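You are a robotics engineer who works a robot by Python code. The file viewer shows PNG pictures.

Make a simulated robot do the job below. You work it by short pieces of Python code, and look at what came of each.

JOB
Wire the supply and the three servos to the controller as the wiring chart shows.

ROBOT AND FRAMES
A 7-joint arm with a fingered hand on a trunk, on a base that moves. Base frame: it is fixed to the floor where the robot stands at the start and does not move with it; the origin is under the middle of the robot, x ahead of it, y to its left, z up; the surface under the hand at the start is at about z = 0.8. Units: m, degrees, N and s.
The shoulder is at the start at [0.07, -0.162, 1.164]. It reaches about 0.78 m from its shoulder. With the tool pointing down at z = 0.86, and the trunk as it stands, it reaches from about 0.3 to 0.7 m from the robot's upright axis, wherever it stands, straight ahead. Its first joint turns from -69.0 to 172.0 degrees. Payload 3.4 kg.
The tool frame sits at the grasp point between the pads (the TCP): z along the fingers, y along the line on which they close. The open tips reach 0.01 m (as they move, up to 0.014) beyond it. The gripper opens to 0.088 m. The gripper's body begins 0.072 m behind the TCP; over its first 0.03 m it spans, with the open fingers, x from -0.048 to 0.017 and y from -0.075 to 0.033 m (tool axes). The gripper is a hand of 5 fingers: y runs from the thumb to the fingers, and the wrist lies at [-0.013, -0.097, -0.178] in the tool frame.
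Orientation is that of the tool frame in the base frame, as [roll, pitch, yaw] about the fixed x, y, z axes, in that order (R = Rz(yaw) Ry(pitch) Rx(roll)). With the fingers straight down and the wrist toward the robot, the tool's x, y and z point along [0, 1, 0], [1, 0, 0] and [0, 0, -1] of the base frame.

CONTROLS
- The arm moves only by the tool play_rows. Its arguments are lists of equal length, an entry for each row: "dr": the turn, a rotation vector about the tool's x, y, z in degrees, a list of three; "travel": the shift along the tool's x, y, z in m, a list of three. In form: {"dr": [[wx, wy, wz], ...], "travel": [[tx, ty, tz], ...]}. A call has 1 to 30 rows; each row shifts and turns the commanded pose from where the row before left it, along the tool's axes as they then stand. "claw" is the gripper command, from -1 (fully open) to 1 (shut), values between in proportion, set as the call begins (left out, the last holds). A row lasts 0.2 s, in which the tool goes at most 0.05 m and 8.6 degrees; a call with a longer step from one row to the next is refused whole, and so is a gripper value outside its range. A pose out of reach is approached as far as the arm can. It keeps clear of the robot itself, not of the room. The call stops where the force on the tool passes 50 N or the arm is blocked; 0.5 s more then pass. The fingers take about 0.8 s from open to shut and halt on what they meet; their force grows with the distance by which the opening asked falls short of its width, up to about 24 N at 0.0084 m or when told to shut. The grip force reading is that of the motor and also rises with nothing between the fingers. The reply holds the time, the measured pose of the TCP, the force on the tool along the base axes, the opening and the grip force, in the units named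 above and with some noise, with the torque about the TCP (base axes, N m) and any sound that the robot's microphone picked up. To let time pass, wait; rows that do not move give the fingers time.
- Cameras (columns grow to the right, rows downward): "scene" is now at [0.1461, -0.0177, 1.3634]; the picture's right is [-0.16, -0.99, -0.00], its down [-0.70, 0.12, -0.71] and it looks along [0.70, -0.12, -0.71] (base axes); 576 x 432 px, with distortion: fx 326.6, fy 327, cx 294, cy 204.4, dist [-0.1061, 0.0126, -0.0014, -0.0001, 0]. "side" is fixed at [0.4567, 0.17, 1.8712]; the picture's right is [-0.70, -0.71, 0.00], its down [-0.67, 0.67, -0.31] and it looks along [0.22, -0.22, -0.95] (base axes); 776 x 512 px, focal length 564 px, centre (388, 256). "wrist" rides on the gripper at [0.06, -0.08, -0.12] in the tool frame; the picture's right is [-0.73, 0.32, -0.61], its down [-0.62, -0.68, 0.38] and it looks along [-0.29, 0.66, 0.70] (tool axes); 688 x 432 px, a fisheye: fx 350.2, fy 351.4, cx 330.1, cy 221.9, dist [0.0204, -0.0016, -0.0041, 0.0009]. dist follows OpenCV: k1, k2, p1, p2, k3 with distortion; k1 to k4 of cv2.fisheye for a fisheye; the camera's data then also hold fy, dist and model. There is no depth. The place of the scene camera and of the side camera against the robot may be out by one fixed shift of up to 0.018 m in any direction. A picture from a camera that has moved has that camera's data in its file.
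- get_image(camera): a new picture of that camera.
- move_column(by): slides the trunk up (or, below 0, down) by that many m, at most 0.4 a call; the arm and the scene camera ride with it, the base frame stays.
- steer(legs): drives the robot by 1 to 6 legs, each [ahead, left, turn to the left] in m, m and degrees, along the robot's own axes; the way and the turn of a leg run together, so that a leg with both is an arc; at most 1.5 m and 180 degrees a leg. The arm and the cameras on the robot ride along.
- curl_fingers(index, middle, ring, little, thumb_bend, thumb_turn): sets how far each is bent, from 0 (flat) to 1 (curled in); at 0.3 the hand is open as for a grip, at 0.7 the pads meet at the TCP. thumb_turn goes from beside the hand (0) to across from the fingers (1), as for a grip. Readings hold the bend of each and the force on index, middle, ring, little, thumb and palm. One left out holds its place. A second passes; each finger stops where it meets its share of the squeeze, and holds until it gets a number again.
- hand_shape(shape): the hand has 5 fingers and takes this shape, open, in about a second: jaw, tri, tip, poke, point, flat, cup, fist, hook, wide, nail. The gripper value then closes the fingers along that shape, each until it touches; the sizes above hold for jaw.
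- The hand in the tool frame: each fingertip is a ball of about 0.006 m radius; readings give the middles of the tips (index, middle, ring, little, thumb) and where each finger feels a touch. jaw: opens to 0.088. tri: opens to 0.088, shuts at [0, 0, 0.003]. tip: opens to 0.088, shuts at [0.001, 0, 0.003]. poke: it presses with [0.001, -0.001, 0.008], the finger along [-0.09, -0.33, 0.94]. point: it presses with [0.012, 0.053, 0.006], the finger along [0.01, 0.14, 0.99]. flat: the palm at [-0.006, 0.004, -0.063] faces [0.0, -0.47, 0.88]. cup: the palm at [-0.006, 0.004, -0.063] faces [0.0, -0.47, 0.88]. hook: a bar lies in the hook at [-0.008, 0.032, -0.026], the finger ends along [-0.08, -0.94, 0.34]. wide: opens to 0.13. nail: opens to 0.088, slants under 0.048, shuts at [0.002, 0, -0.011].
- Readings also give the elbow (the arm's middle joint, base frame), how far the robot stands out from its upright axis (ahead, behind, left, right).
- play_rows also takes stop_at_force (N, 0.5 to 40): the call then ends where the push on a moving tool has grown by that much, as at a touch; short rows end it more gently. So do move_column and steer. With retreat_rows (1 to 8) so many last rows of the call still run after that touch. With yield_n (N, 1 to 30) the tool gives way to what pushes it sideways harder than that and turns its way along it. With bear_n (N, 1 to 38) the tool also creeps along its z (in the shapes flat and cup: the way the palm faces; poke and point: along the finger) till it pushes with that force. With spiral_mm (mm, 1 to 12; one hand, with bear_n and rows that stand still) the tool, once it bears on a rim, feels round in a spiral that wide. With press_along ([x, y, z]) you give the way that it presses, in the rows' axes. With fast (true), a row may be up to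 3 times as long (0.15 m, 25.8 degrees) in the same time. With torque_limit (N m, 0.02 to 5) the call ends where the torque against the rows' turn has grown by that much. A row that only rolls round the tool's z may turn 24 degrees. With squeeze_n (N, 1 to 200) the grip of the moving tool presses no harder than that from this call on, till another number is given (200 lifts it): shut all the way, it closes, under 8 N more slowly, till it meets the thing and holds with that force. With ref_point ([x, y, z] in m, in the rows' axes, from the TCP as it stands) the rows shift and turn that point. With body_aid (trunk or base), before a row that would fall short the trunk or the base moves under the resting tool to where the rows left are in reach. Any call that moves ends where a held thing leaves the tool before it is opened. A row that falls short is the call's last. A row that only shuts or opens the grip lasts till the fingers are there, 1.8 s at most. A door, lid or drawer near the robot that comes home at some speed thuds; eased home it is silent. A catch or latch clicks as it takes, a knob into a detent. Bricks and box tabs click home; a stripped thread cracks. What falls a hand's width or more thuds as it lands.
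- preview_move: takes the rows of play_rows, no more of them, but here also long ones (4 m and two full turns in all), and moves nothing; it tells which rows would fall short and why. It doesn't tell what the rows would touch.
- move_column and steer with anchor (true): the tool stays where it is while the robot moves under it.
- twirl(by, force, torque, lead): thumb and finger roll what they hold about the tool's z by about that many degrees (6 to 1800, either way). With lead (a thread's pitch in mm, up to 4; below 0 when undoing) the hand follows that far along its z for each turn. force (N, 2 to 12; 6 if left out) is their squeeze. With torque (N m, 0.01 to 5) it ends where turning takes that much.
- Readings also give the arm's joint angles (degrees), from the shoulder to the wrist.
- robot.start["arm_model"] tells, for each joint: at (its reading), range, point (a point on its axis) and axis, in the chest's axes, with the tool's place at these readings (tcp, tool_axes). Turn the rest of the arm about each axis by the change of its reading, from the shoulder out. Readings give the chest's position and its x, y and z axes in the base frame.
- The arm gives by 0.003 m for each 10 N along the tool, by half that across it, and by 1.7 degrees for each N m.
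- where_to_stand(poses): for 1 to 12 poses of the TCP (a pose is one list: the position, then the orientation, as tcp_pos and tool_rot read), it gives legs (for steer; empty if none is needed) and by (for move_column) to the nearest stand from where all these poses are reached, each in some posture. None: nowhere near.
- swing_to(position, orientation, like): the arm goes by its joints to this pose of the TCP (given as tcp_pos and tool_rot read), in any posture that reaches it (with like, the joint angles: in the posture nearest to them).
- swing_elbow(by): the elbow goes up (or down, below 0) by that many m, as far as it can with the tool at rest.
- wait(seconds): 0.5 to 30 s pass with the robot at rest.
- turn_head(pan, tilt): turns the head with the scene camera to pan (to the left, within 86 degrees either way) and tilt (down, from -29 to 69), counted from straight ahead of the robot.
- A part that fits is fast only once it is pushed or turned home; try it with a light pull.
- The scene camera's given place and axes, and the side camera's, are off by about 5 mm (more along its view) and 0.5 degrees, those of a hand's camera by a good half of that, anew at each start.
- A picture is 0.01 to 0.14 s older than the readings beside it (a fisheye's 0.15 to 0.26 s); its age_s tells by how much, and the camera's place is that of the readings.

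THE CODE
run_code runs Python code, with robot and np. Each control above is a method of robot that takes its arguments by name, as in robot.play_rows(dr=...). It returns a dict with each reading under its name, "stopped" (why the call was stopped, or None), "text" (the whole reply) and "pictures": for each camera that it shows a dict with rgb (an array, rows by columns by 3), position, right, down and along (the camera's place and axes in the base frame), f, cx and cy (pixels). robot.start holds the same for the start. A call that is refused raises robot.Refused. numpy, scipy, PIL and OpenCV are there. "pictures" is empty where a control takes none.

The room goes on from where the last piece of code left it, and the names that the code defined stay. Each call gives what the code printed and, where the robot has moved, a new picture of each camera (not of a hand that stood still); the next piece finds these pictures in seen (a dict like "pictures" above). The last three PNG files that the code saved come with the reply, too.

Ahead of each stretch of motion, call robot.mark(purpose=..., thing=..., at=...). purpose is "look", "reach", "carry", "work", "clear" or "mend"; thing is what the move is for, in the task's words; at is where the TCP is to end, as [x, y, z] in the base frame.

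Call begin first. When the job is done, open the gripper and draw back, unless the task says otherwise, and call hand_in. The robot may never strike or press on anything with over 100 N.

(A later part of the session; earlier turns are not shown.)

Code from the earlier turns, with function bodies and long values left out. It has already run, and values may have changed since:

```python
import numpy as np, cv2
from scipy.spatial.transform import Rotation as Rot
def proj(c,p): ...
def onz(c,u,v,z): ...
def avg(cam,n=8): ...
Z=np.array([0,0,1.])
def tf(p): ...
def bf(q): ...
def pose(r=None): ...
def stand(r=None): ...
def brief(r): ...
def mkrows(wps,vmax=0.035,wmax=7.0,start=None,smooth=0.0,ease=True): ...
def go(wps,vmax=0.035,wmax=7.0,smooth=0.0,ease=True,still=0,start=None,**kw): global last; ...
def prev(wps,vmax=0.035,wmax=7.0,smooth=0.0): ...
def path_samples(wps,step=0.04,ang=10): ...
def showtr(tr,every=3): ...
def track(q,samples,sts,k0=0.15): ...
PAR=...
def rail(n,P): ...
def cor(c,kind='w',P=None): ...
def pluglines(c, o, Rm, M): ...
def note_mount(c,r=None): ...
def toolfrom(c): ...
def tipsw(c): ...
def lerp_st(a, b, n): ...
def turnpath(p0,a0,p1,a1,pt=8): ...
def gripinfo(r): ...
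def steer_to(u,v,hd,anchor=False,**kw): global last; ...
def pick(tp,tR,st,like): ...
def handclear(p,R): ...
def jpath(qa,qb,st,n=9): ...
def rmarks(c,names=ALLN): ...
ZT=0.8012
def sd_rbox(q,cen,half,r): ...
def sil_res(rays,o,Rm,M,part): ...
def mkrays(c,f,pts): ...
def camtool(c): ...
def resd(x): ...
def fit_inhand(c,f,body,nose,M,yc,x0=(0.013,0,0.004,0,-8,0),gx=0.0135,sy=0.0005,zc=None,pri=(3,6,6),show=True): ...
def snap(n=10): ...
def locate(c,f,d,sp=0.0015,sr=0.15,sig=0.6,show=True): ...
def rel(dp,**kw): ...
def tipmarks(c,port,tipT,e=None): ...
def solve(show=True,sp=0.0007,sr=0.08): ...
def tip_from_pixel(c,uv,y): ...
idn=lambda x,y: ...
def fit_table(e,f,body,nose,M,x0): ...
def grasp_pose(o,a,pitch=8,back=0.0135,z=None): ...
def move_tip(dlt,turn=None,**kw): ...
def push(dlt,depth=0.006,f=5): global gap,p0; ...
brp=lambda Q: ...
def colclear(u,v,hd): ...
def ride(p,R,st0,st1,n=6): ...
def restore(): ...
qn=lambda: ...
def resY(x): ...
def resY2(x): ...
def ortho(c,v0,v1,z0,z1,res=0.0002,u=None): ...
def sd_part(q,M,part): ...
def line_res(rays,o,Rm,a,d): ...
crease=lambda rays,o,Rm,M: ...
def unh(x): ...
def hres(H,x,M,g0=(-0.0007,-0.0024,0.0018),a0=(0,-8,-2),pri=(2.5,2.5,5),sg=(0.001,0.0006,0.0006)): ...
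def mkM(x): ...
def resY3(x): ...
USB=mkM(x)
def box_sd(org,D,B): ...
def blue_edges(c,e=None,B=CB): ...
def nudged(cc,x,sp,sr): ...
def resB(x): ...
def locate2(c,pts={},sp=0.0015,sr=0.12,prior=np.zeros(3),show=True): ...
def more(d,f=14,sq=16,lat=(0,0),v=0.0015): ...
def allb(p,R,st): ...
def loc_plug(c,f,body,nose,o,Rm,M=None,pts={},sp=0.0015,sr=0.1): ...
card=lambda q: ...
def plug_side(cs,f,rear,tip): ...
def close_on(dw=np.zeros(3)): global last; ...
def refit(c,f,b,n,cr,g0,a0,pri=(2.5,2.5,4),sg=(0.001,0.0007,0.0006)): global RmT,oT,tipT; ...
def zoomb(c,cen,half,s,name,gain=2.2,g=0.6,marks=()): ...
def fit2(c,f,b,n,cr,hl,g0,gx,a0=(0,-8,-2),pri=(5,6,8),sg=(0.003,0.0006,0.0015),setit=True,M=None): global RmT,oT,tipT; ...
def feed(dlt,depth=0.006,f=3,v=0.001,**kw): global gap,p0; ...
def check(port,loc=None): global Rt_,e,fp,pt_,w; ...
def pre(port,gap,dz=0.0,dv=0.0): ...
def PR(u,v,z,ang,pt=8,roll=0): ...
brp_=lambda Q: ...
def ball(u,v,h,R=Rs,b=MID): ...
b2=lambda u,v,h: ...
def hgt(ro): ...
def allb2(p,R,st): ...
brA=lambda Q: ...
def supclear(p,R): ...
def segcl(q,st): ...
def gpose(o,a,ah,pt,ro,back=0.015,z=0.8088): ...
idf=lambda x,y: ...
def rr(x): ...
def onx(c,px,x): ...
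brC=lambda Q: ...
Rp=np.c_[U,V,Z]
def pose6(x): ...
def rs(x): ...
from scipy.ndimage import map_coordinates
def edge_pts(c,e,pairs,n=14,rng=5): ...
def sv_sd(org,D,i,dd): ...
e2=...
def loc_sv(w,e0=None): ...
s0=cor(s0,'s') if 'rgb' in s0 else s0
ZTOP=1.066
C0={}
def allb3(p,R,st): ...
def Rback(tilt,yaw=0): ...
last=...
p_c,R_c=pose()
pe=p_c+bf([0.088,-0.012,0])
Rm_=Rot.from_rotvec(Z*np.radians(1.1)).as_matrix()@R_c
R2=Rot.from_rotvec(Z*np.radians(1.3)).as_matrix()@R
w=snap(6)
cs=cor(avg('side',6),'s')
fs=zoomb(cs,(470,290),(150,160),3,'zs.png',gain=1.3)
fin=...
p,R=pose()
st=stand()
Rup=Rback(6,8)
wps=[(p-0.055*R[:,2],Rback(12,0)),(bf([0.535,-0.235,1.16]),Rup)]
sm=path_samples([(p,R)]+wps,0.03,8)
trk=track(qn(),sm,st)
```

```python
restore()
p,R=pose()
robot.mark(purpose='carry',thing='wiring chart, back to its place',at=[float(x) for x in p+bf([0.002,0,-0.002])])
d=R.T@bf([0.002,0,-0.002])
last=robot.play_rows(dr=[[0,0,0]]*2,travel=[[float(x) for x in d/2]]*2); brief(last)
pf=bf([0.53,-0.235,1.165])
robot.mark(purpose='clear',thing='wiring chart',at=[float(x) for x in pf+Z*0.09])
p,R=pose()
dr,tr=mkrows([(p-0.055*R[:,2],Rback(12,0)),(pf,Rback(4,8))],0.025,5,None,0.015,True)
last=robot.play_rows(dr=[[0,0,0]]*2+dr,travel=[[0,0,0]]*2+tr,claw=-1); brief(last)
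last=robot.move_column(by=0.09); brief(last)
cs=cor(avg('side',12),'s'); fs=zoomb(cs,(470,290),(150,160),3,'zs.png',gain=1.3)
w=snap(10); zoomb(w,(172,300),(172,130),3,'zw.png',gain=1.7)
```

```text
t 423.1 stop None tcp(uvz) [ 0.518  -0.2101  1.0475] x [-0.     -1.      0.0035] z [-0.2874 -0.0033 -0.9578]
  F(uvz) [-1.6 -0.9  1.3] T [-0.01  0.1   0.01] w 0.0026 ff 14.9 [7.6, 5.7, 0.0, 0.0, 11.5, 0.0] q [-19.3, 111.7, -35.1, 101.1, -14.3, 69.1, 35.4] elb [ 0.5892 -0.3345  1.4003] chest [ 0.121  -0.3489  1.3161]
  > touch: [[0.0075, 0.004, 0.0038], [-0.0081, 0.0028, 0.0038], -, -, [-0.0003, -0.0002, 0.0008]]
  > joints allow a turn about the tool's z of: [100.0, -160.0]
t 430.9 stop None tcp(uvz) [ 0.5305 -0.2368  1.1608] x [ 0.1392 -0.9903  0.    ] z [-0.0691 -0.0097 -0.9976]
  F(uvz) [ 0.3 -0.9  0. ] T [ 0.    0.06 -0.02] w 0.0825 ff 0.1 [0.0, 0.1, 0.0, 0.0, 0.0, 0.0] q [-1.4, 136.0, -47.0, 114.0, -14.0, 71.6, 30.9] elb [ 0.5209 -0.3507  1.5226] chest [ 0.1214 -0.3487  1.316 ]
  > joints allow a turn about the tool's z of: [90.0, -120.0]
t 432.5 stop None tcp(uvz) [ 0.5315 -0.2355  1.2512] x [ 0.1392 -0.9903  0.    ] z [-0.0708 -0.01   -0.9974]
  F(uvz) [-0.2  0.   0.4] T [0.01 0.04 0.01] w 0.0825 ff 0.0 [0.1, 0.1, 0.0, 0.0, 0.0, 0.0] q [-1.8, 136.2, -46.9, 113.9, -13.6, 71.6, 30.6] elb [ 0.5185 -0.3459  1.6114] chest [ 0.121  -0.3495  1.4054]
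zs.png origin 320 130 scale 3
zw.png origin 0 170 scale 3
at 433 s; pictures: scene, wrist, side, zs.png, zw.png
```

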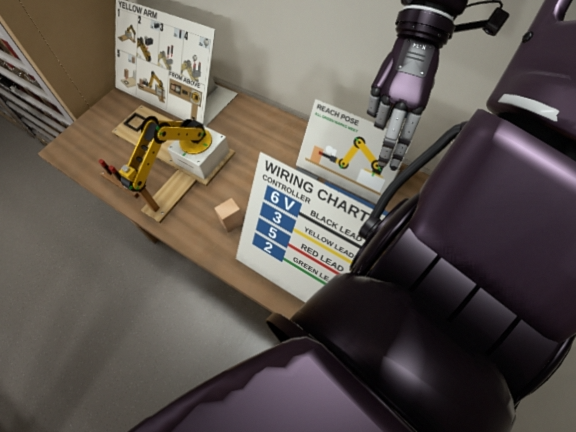

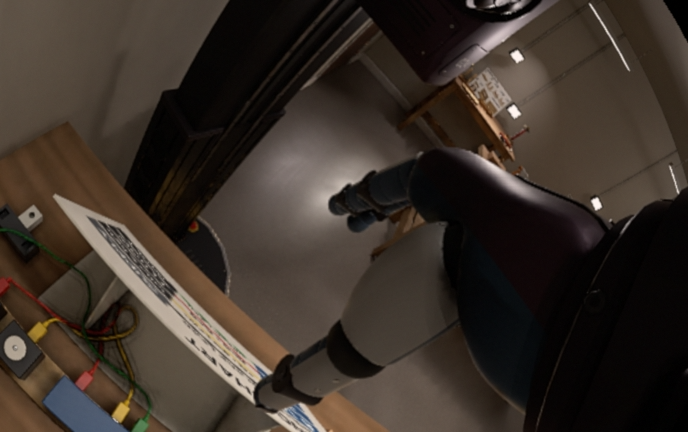

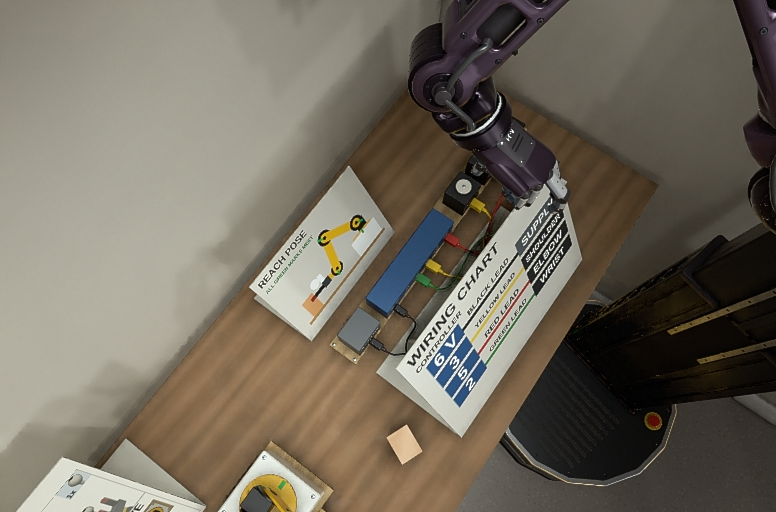

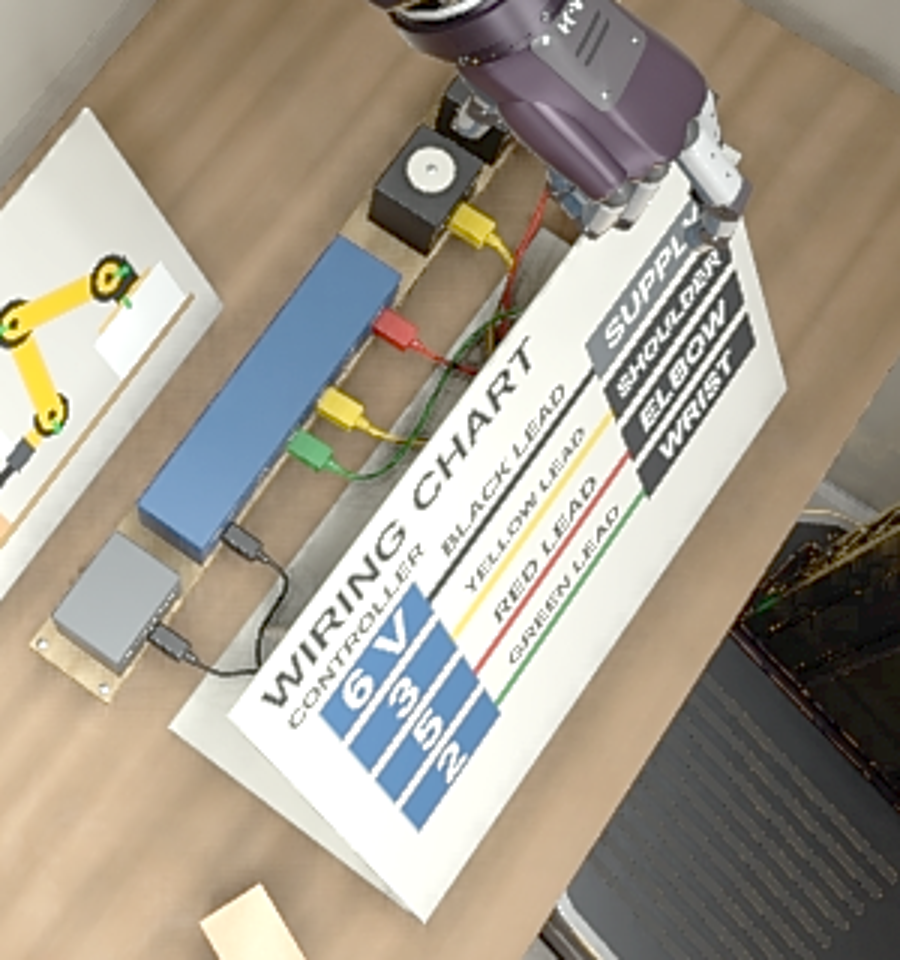

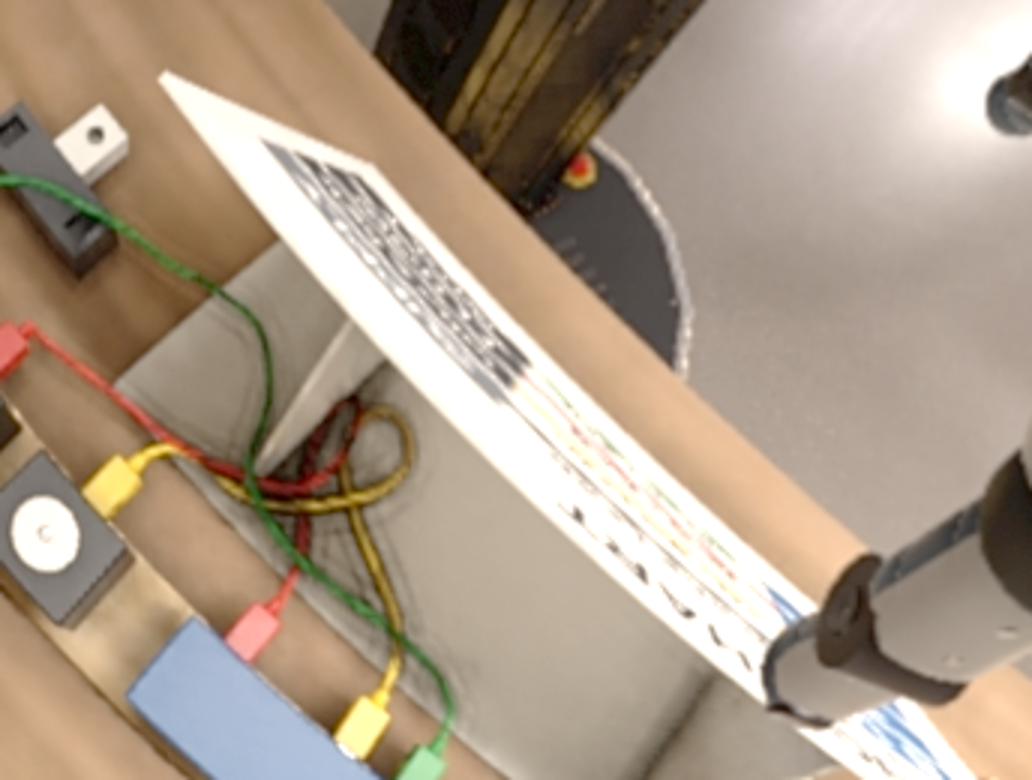

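```python
restore()
cs=cor(avg('side',24),'s'); cs3=dict(cs); cs3['position']=np.array(cs['position'])-bf([0.0002,0.0005,0])
mk=[]
for nm in ('p2','p3','p5','psh'): mk+=pluglines(cs3,rail(nm,PAR),Rp,USB)
zoomb(cs,(448,245),(55,55),9,'zs.png',gain=1.3,marks=mk)
zoomb(cs,(388,328),(42,36),13,'zq.png',gain=1.5)
w=snap(24); zoomb(w,(85,350),(85,82),6,'zw.png',gain=1.7)
fin={'TL':(227,715,ZTOP),'BR':(788,386,ZT),'BL':(424,923,ZT),'FL':(167,725,0.803),'FR':(543,227,0.803)}
for k in fin:
    c_=tf(onz(cs,*fs(*fin[k][:2]),fin[k][2])); print(k,(c_-C0[k]).round(4),np.linalg.norm(c_-C0[k]).round(4))
```

```text
zs.png origin 393 190 scale 9
zq.png origin 346 292 scale 13
zw.png origin 0 268 scale 6
TL [-0.0184  0.0096  0.    ] 0.0208
BR [-0.0277  0.011   0.    ] 0.0298
BL [-0.0194  0.0129  0.    ] 0.0233
FL [-0.0172  0.0088  0.    ] 0.0193
FR [-0.0282  0.0088  0.    ] 0.0295
at 433 s; pictures: zs.png, zq.png, zw.png
```

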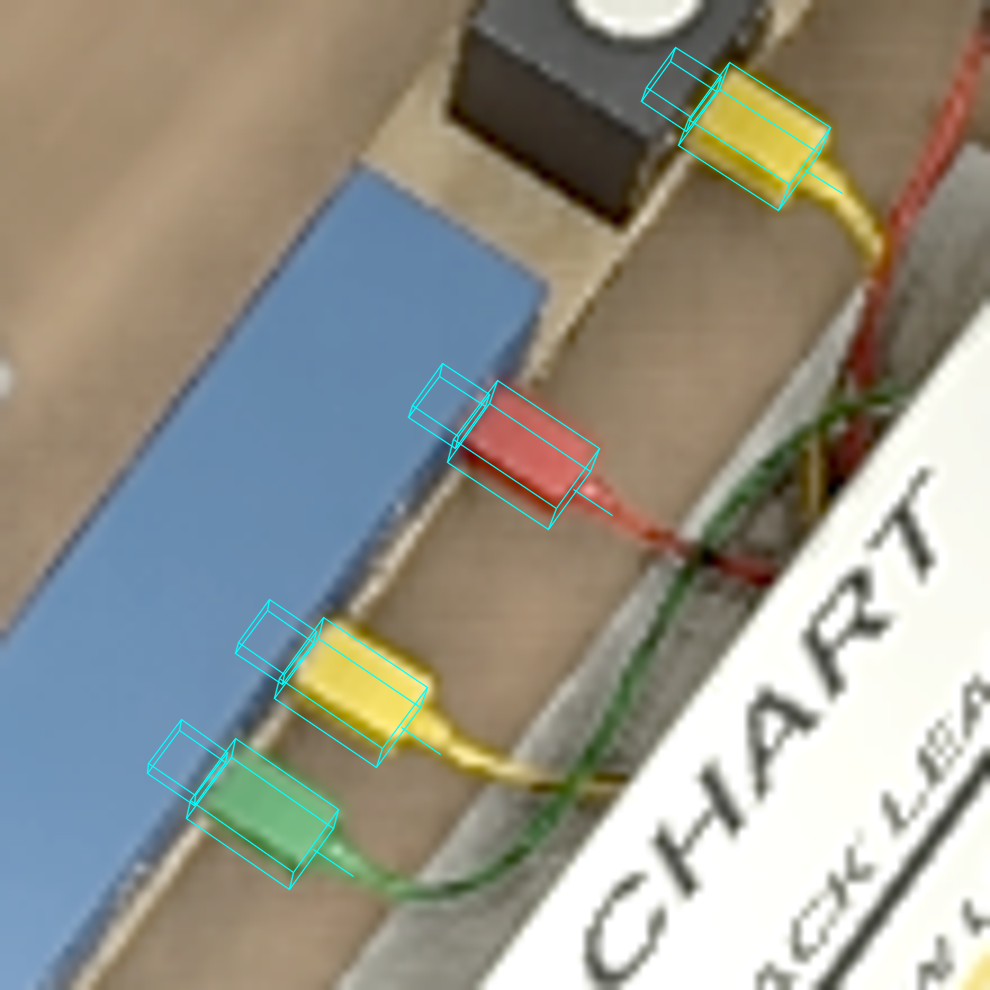

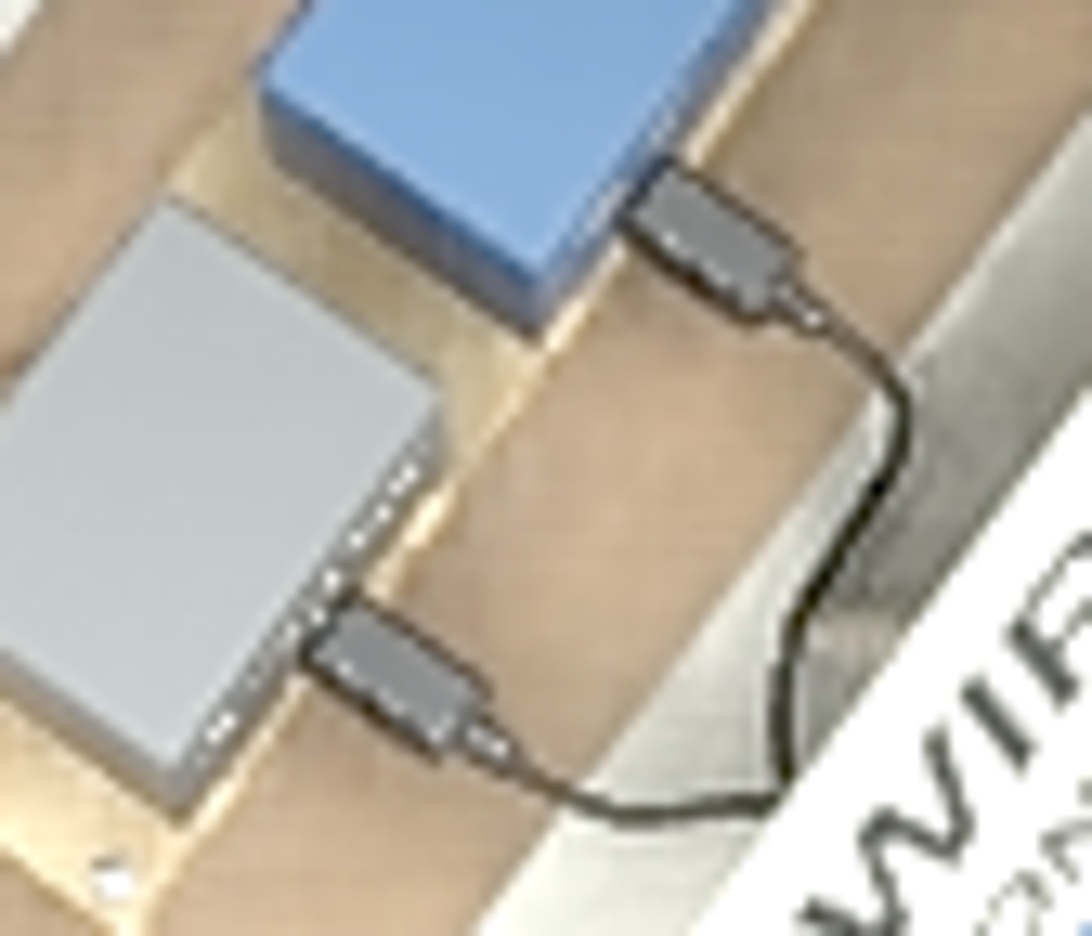

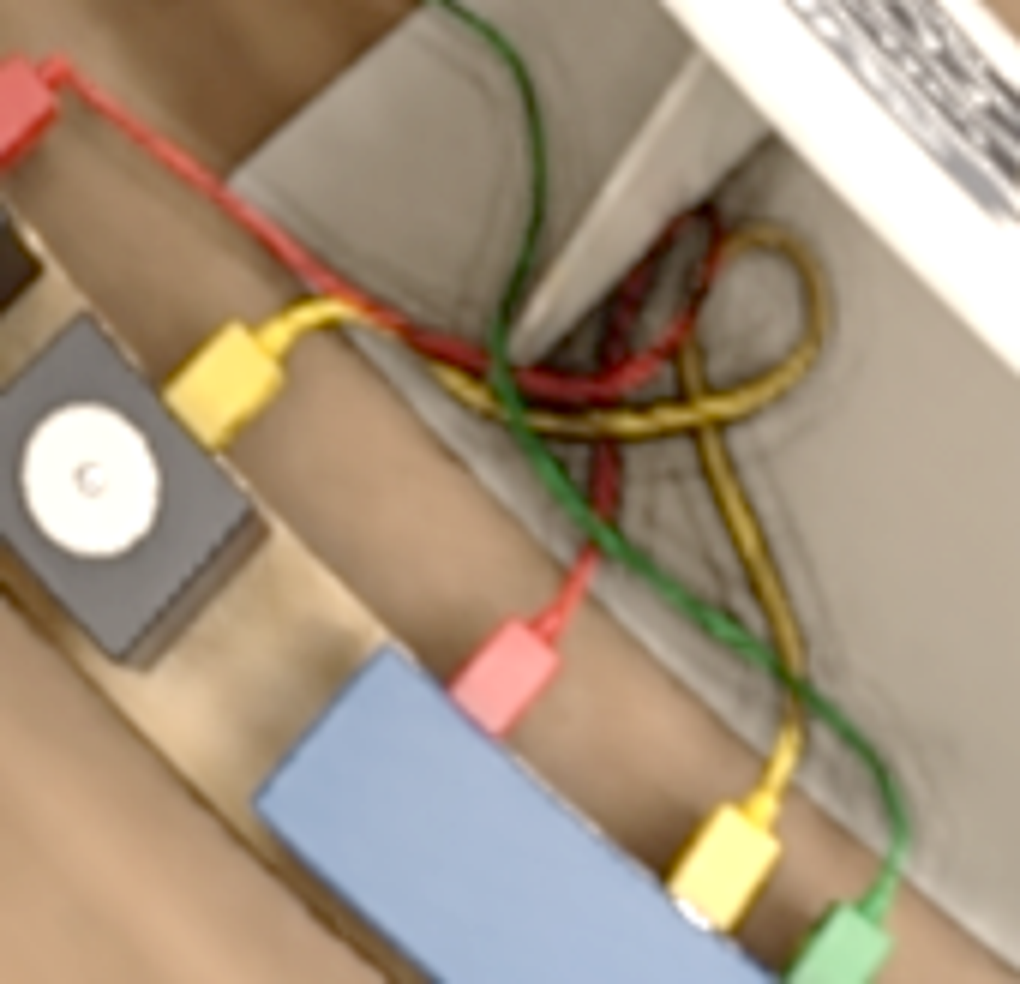

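```python
restore()
w=snap(30); e=cor(w,'w'); print('camera',tf(e['position']))
fw=zoomb(w,(110,398),(48,33),13,'zw.png',gain=0.9,g=0.8)
mk=[]
for nm in ('p2','p3','p5'): mk+=pluglines(e,rail(nm,PAR),Rp,USB)
zoomb(w,(110,398),(48,33),13,'zq.png',gain=0.9,g=0.8,marks=mk)
fs=zoomb(cs,(437,262),(30,32),16,'zs.png',gain=0.9,g=0.9)
```

```text
camera [ 0.6246 -0.2826  1.3631]
zw.png origin 62 365 scale 13
zq.png origin 62 365 scale 13
zs.png origin 407 230 scale 16
at 433 s; pictures: zw.png, zq.png, zs.png
```

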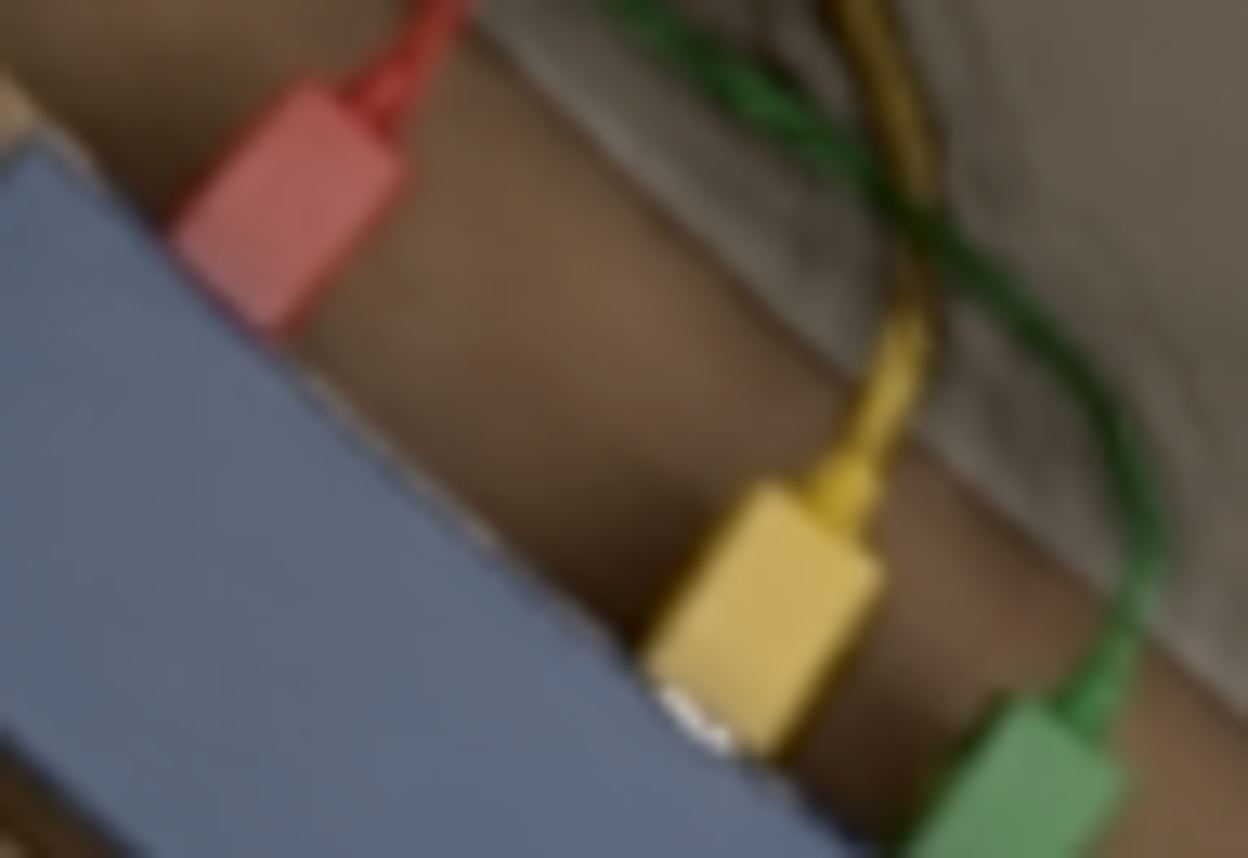

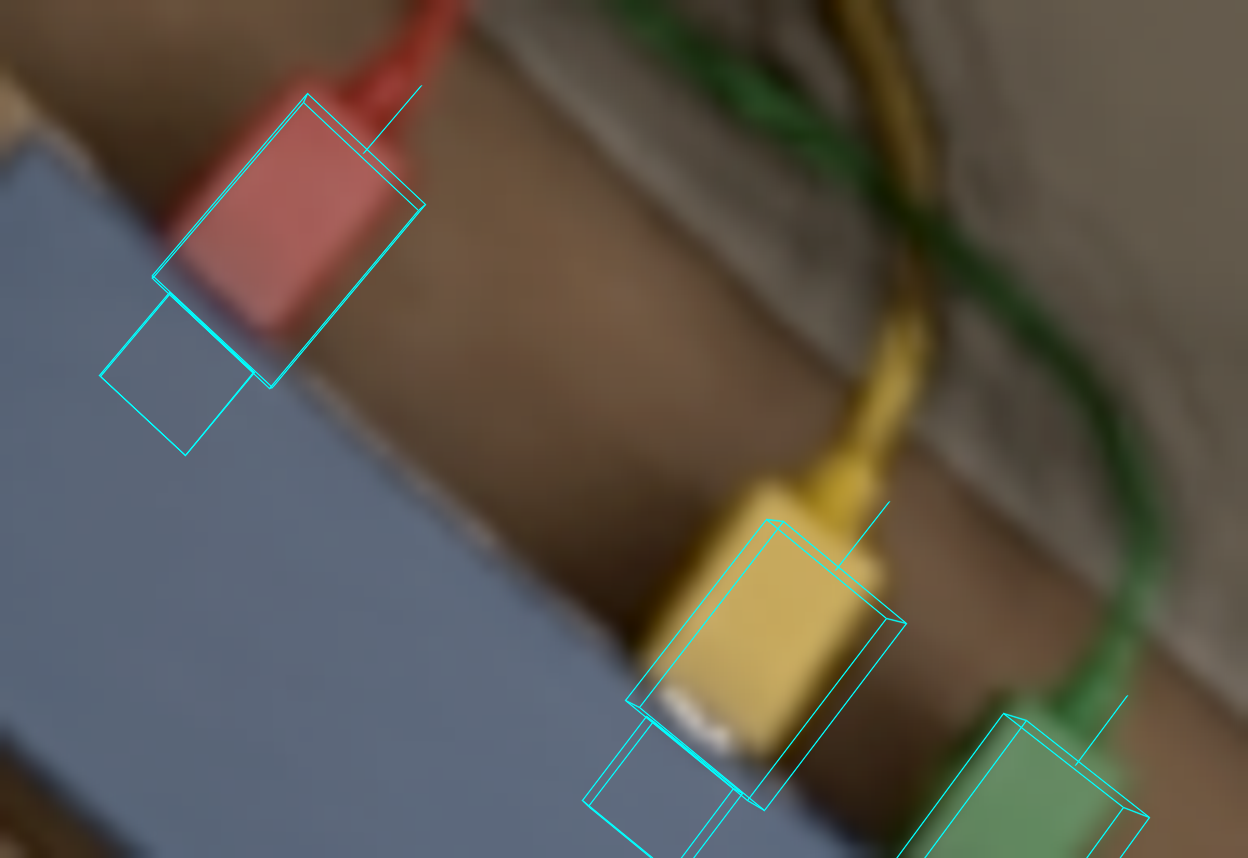

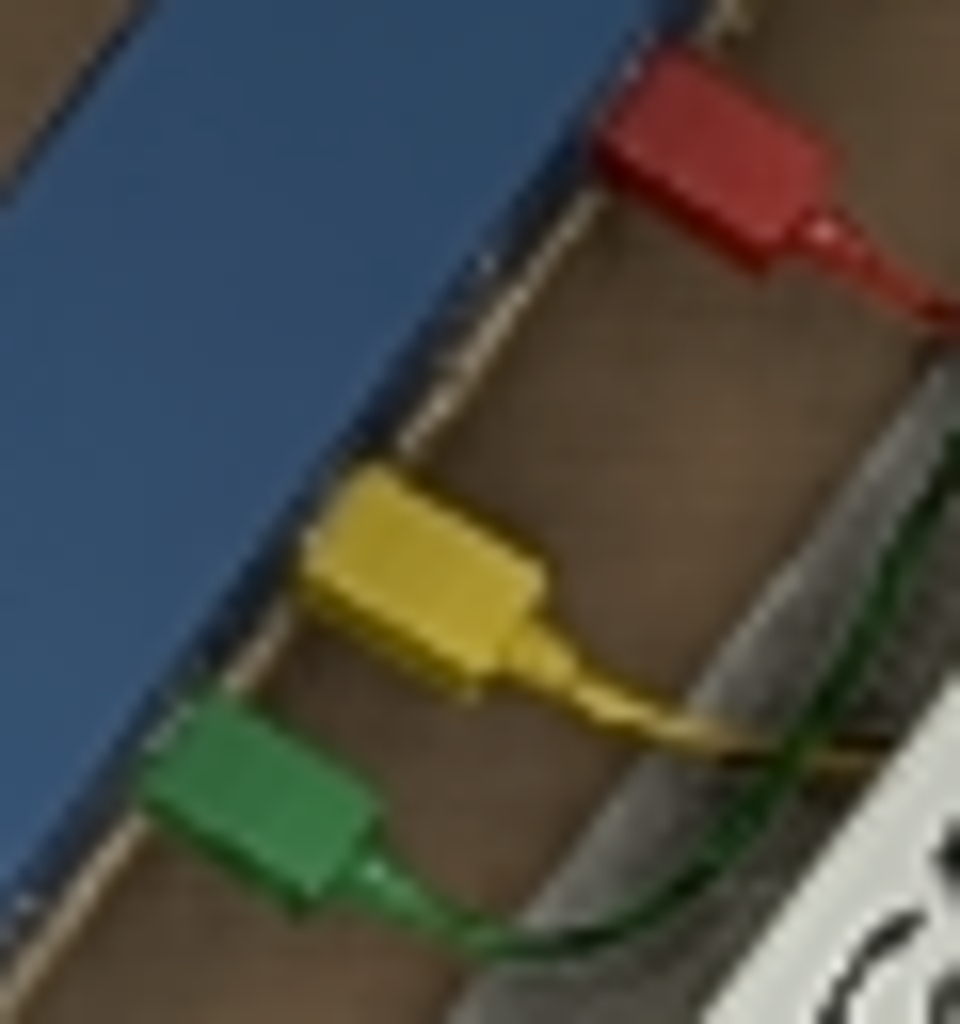

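```python
restore()
def prof(c,e,nm,z,dvs=(-0.0058,-0.005,0.005,0.0058),us=np.arange(0.575,0.63,0.0002)):
    img=c['rgb'].astype(float); P0=tf(rail(nm,PAR)); out=[]
    for dv in dvs:
        uv=np.array([proj(e,bf([u,P0[1]+dv,z])) for u in us])
        out.append(np.stack([map_coordinates(img[...,k],[uv[:,1],uv[:,0]],order=3,mode='nearest') for k in range(3)],1))
    return us,np.mean(out,0)
import matplotlib
matplotlib.use('Agg')
import matplotlib.pyplot as plt
fig,ax=plt.subplots(2,4,figsize=(16,8))
e2=dict(e); 
# shift the wrist camera so the model lies on the plugs sideways
e2['position']=np.array(e['position'])+bf([0.0,0.002,0])
for j,nm in enumerate(('p2','p3','p5','psh')):
    for i,(c_,e_) in enumerate(((w,e2),(cs,cs3))):
        us,pr=prof(c_,e_,nm,0.8403)
        for k,col in enumerate('rgb'): ax[i,j].plot(us*1000,pr[:,k],col)
        ax[i,j].axvline(614.4,c='k'); ax[i,j].axvline(588,c='k'); ax[i,j].set_title(nm+(' wrist' if i==0 else ' side')); ax[i,j].grid()
        ax[i,j].set_xticks(np.arange(576,630,4),minor=True); ax[i,j].grid(which='minor',alpha=0.3)
plt.tight_layout(); plt.savefig('pl.png',dpi=80)
```

```text
Traceback (most recent call last):
  File "code277", line 8, in <module>
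    import matplotlib
ModuleNotFoundError: No module named 'matplotlib'
at 433 s; pictures: none, as the robot has not moved
```

```python
restore()
e2=dict(e); e2['position']=np.array(e['position'])+bf([0.0,-0.002,0])
for lab,c_,e_ in (('wrist',w,e2),('side',cs,cs3)):
    for nm in ('p2','p3','p5','psh'):
        us,pr=prof(c_,e_,nm,0.8403,us=np.arange(0.576,0.625,0.0002))
        Y=pr@[0.3,0.59,0.11]
        key={'p2':pr[:,1]-pr[:,0],'p3':(pr[:,0]+pr[:,1])/2-pr[:,2],'psh':(pr[:,0]+pr[:,1])/2-pr[:,2],'p5':pr[:,0]-pr[:,1]}[nm]
        res=[]
        for sig in (Y,key):
            lo=sig[(us<0.581)].mean(); hi=sig[(us>0.593)&(us<0.598)].mean(); t=(sig-lo)/(hi-lo); m=(us>=0.581)&(us<=0.593)
            res.append(round((0.593-t[m].mean()*0.012)*1000,2))
        print(lab,nm,'rear edge u mm (luma, colour)',res,' Y',Y[::10].round(0).astype(int))
mk=[]
for nm in ('p2','p3','p5','psh'): mk+=pluglines(e2,rail(nm,PAR),Rp,USB)
zoomb(w,(85,370),(80,62),8,'zq.png',gain=1.0,g=0.8,marks=mk)
```

```text
wrist p2 rear edge u mm (luma, colour) [np.float64(584.19), np.float64(584.79)]  Y [ 74  76  83  82  80  87  98  98  97  97  94  93  94  98 103 106 107 107
 106 103  95  81  70  68  72]
wrist p3 rear edge u mm (luma, colour) [np.float64(575.23), np.float64(572.85)]  Y [ 68  93 106 106 106 116 121 117 114 110 106 104 104 101  98  93  86  97
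 123  90  95  95  95  95  95]
wrist p5 rear edge u mm (luma, colour) [np.float64(585.89), np.float64(579.48)]  Y [61 62 68 70 67 72 85 87 87 87 87 88 87 84 81 78 76 74 64 85 90 90 91 91
 90]
wrist psh rear edge u mm (luma, colour) [np.float64(585.85), np.float64(584.94)]  Y [ 51  59  66  66  66  91 113 113 117 119 119 116 109 102  98  99  96  84
  42  46  48  48  46  68 107]
side p2 rear edge u mm (luma, colour) [np.float64(589.99), np.float64(585.45)]  Y [71 71 71 65 64 56 90 86 89 91 88 87 84 89 87 84 84 82 66 52 53 77 74 74
 74]
side p3 rear edge u mm (luma, colour) [np.float64(586.36), np.float64(585.33)]  Y [ 62  62  63  60  55  84 140 133 141 136 135 133 135 139 138 141 134 136
  97  48  50  67  71  70  70]
side p5 rear edge u mm (luma, colour) [np.float64(593.71), np.float64(586.35)]  Y [68 68 68 66 64 60 59 77 78 76 72 75 72 75 65 66 70 67 53 47 49 61 66 64
 65]
side psh rear edge u mm (luma, colour) [np.float64(587.07), np.float64(585.94)]  Y [ 96  84  93  88  83  84 130 145 133 138 131 128 127 123 119 115 120 115
 107  37  22  31  38  35  34]
zq.png origin 5 308 scale 8
at 433 s; pictures: zq.png
```

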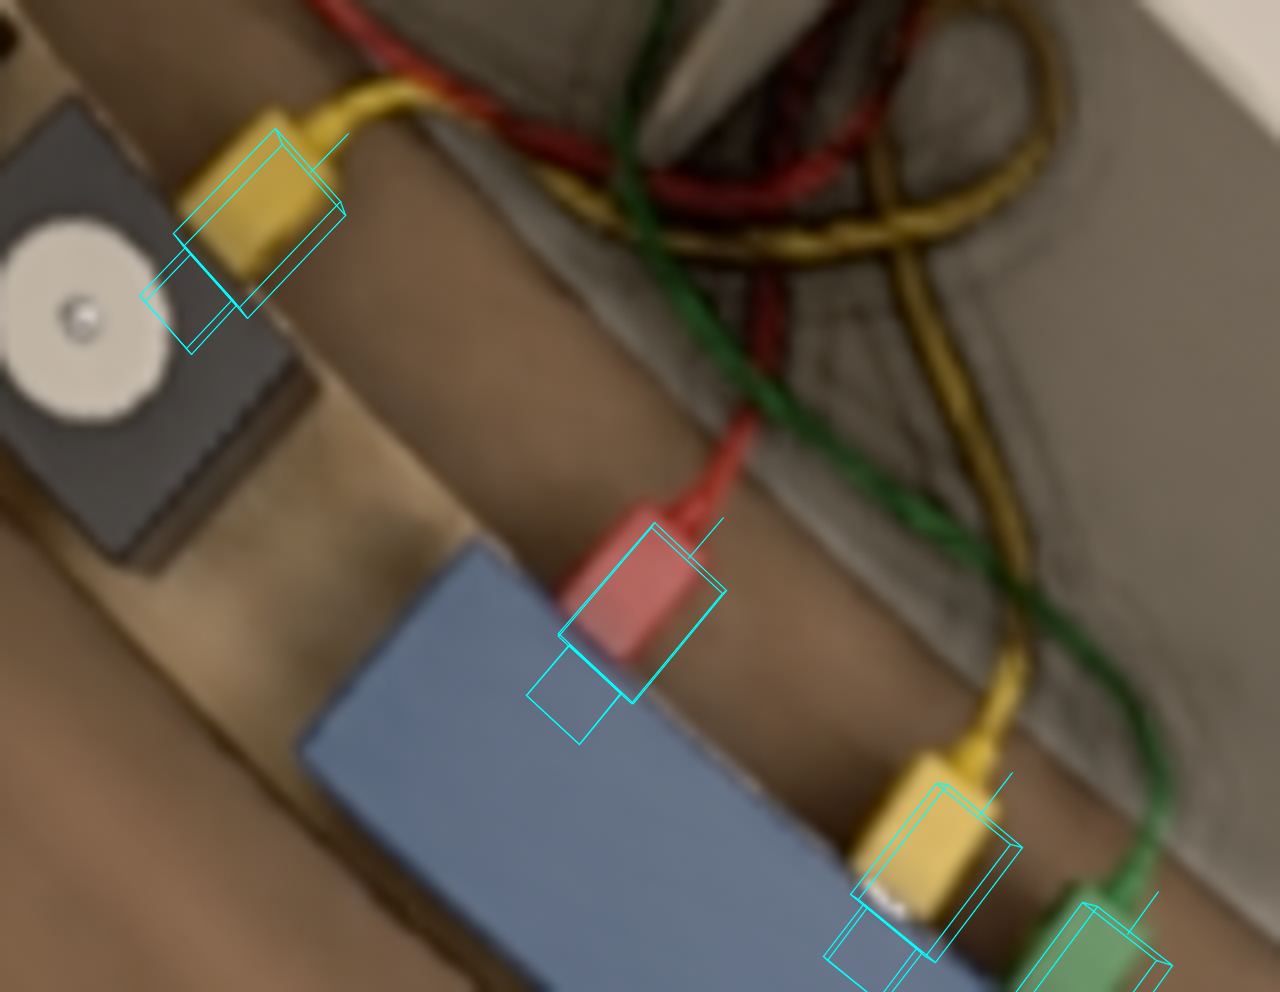

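```python
restore()
e2=dict(e); e2['position']=np.array(e['position'])+bf([0.0,0.0025,0])
np.set_printoptions(linewidth=220)
for nm in ('p2','p3','p5','psh'):
    us,pr=prof(w,e2,nm,0.8403,dvs=(-0.006,-0.0052,0.0052,0.006),us=np.arange(0.578,0.621,0.0002))
    Y=pr@[0.3,0.59,0.11]; g=np.gradient(Y); m=(us>0.58)&(us<0.592); i=np.argmax(np.where(m,g,-9)); wv=np.clip(g[i-8:i+9]-0.5*g[i],0,None)
    print(nm,'rear edge',round((us[i-8:i+9]*wv).sum()/wv.sum()*1000,2),Y[::5].round(0).astype(int))
# the controller's top front edge between the plugs
img=w['rgb'].astype(float)
for v_ in (-0.201,-0.236,-0.25,-0.266,-0.299):
    us=np.arange(0.604,0.624,0.0002); uv=np.array([proj(e2,bf([u,v_,0.862])) for u in us])
    b=map_coordinates(img[...,2]-img[...,0],[uv[:,1],uv[:,0]],order=3,mode='nearest'); t=(b-b[:10].mean())/(b[-10:].mean()-b[:10].mean()); print(v_,'face edge',round((0.624-t.mean()*0.02)*1000,2))
mk=[]
e2['position']=e2['position']+bf([0.0017,0,0])
for nm in ('p2','p3','p5','psh'): mk+=pluglines(e2,rail(nm,PAR),Rp,USB)
zoomb(w,(85,370),(80,62),8,'zq.png',gain=1.0,g=0.8,marks=mk)
```

```text
p2 rear edge 586.07 [ 66  68  70  72  74  74  75  80  90 101 107 110 111 111 111 111 110 109 108 106 105 106 107 107 107 107 107 106 104 102 101  97  90  83  76  71  68  68  70  72  74  77  80  83]
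p3 rear edge 585.34 [ 78  84  87  88  88  85  90 109 134 149 154 154 154 154 154 156 157 158 158 158 159 159 161 163 163 162 160 156 154 152 148 134 111  93  82  82  91  96  96  95  95  95  95  95]
p5 rear edge 586.96 [ 66  67  67  67  67  67  67  67  72  82  91  96  98  98  99 100 101 101 101 102 103 102 101 100  99  98  97  94  93  93  93  90  78  64  62  72  83  88  88  89  89  90  90  89]
psh rear edge 585.87 [ 69  73  75  76  77  76  74  82 100 116 123 123 122 123 124 124 124 124 125 126 125 123 122 121 119 116 113 110 106 104 105 103  91  67  45  41  46  48  47  47  46  44  45  58]
-0.201 face edge 610.57
-0.236 face edge 611.84
-0.25 face edge 611.9
-0.266 face edge 611.94
-0.299 face edge 611.72
zq.png origin 5 308 scale 8
at 433 s; pictures: zq.png
```

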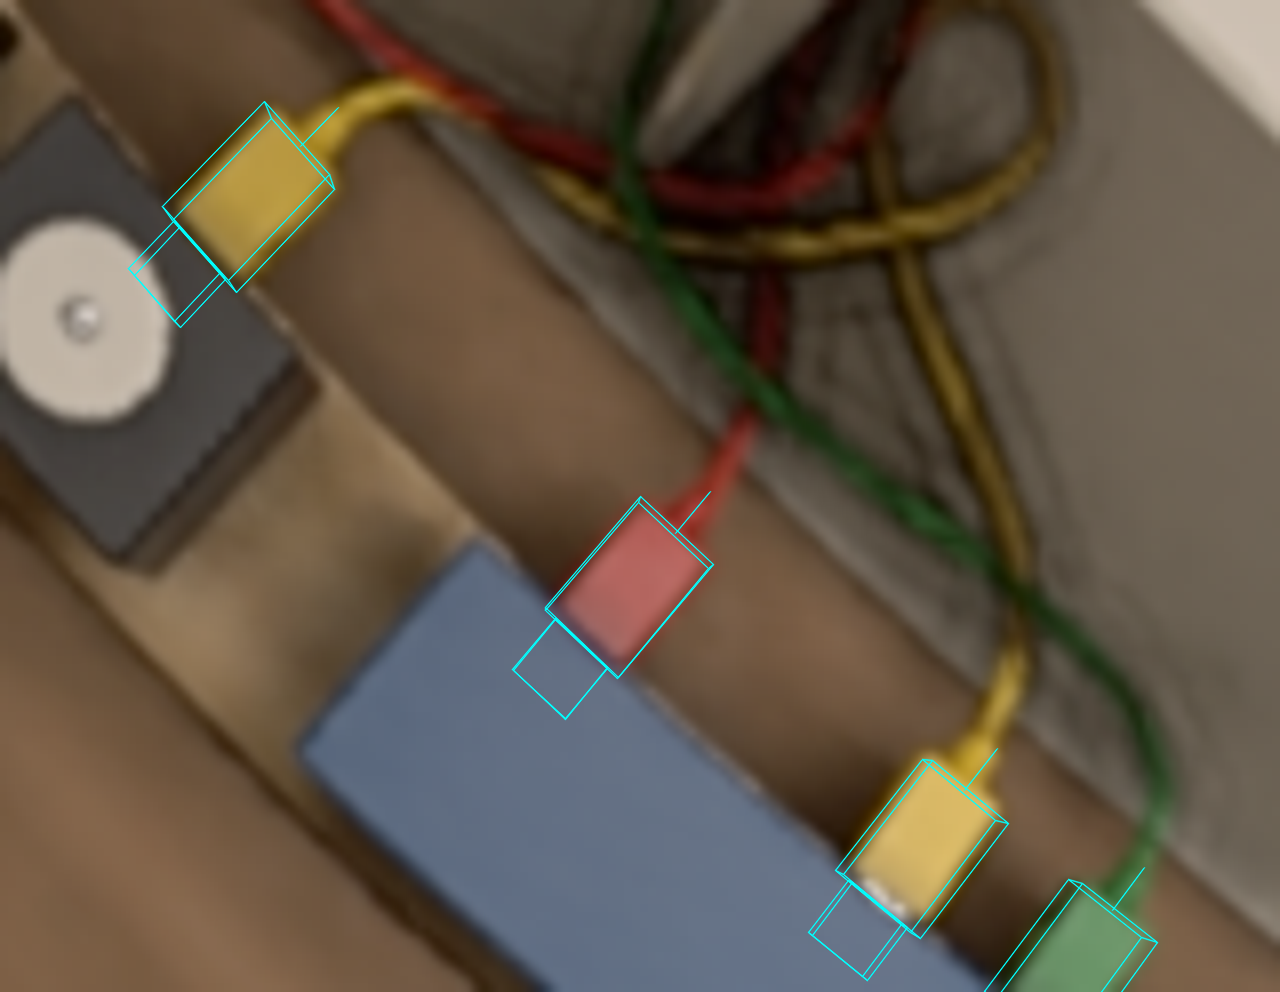

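```python
restore()
def edges(w_):
    e2=dict(e); e2['position']=np.array(e['position'])+bf([0.0,0.0025,0]); o={}
    for nm in ('p2','p3','p5','psh'):
        us,pr=prof(w_,e2,nm,0.8403,dvs=(-0.006,-0.0052,0.0052,0.006),us=np.arange(0.578,0.621,0.0002))
        Y=pr@[0.3,0.59,0.11]; g=np.gradient(Y); m=(us>0.58)&(us<0.592); i=np.argmax(np.where(m,g,-9)); wv=np.clip(g[i-8:i+9]-0.5*g[i],0,None)
        o[nm]=round(float((us[i-8:i+9]*wv).sum()/wv.sum()*1000),2)
    return o
print(edges(w))
cs_a=cs
last=robot.wait(seconds=10); brief(last)
w2=snap(30); print(edges(w2))
cs=cor(avg('side',24),'s')
from PIL import Image
dif=np.abs(cs['rgb'].astype(float)-cs_a['rgb'].astype(float)).mean(2)
print('side picture change, max/99.9%:',dif[120:450,320:600].max().round(1),np.percentile(dif[120:450,320:600],99.9).round(1))
im=np.concatenate([s0['rgb'],cs['rgb']],0); Image.fromarray(im.astype(np.uint8)).resize((1164,1536)).save('cmp.png')
```

```text
{'p2': 586.07, 'p3': 585.34, 'p5': 586.96, 'psh': 585.87}
t 442.5 stop None tcp(uvz) [ 0.531  -0.2357  1.2516] x [ 0.1392 -0.9903  0.    ] z [-0.0708 -0.01   -0.9974]
  F(uvz) [-0.1  0.2 -0.6] T [ 0.    0.01 -0.05] w 0.0825 ff 0.2 [0.0, 0.0, 0.0, 0.0, 0.0, 0.1] q [-1.7, 136.3, -47.0, 114.0, -13.6, 71.6, 30.6] elb [ 0.5185 -0.3459  1.6114] chest [ 0.1207 -0.3495  1.4054]
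  > mean force: [-0.03, -0.02, 0.01]
{'p2': 585.99, 'p3': 585.12, 'p5': 586.65, 'psh': 585.68}
side picture change, max/99.9%: 194.0 52.3
at 443 s; pictures: scene, wrist, side, cmp.png
```

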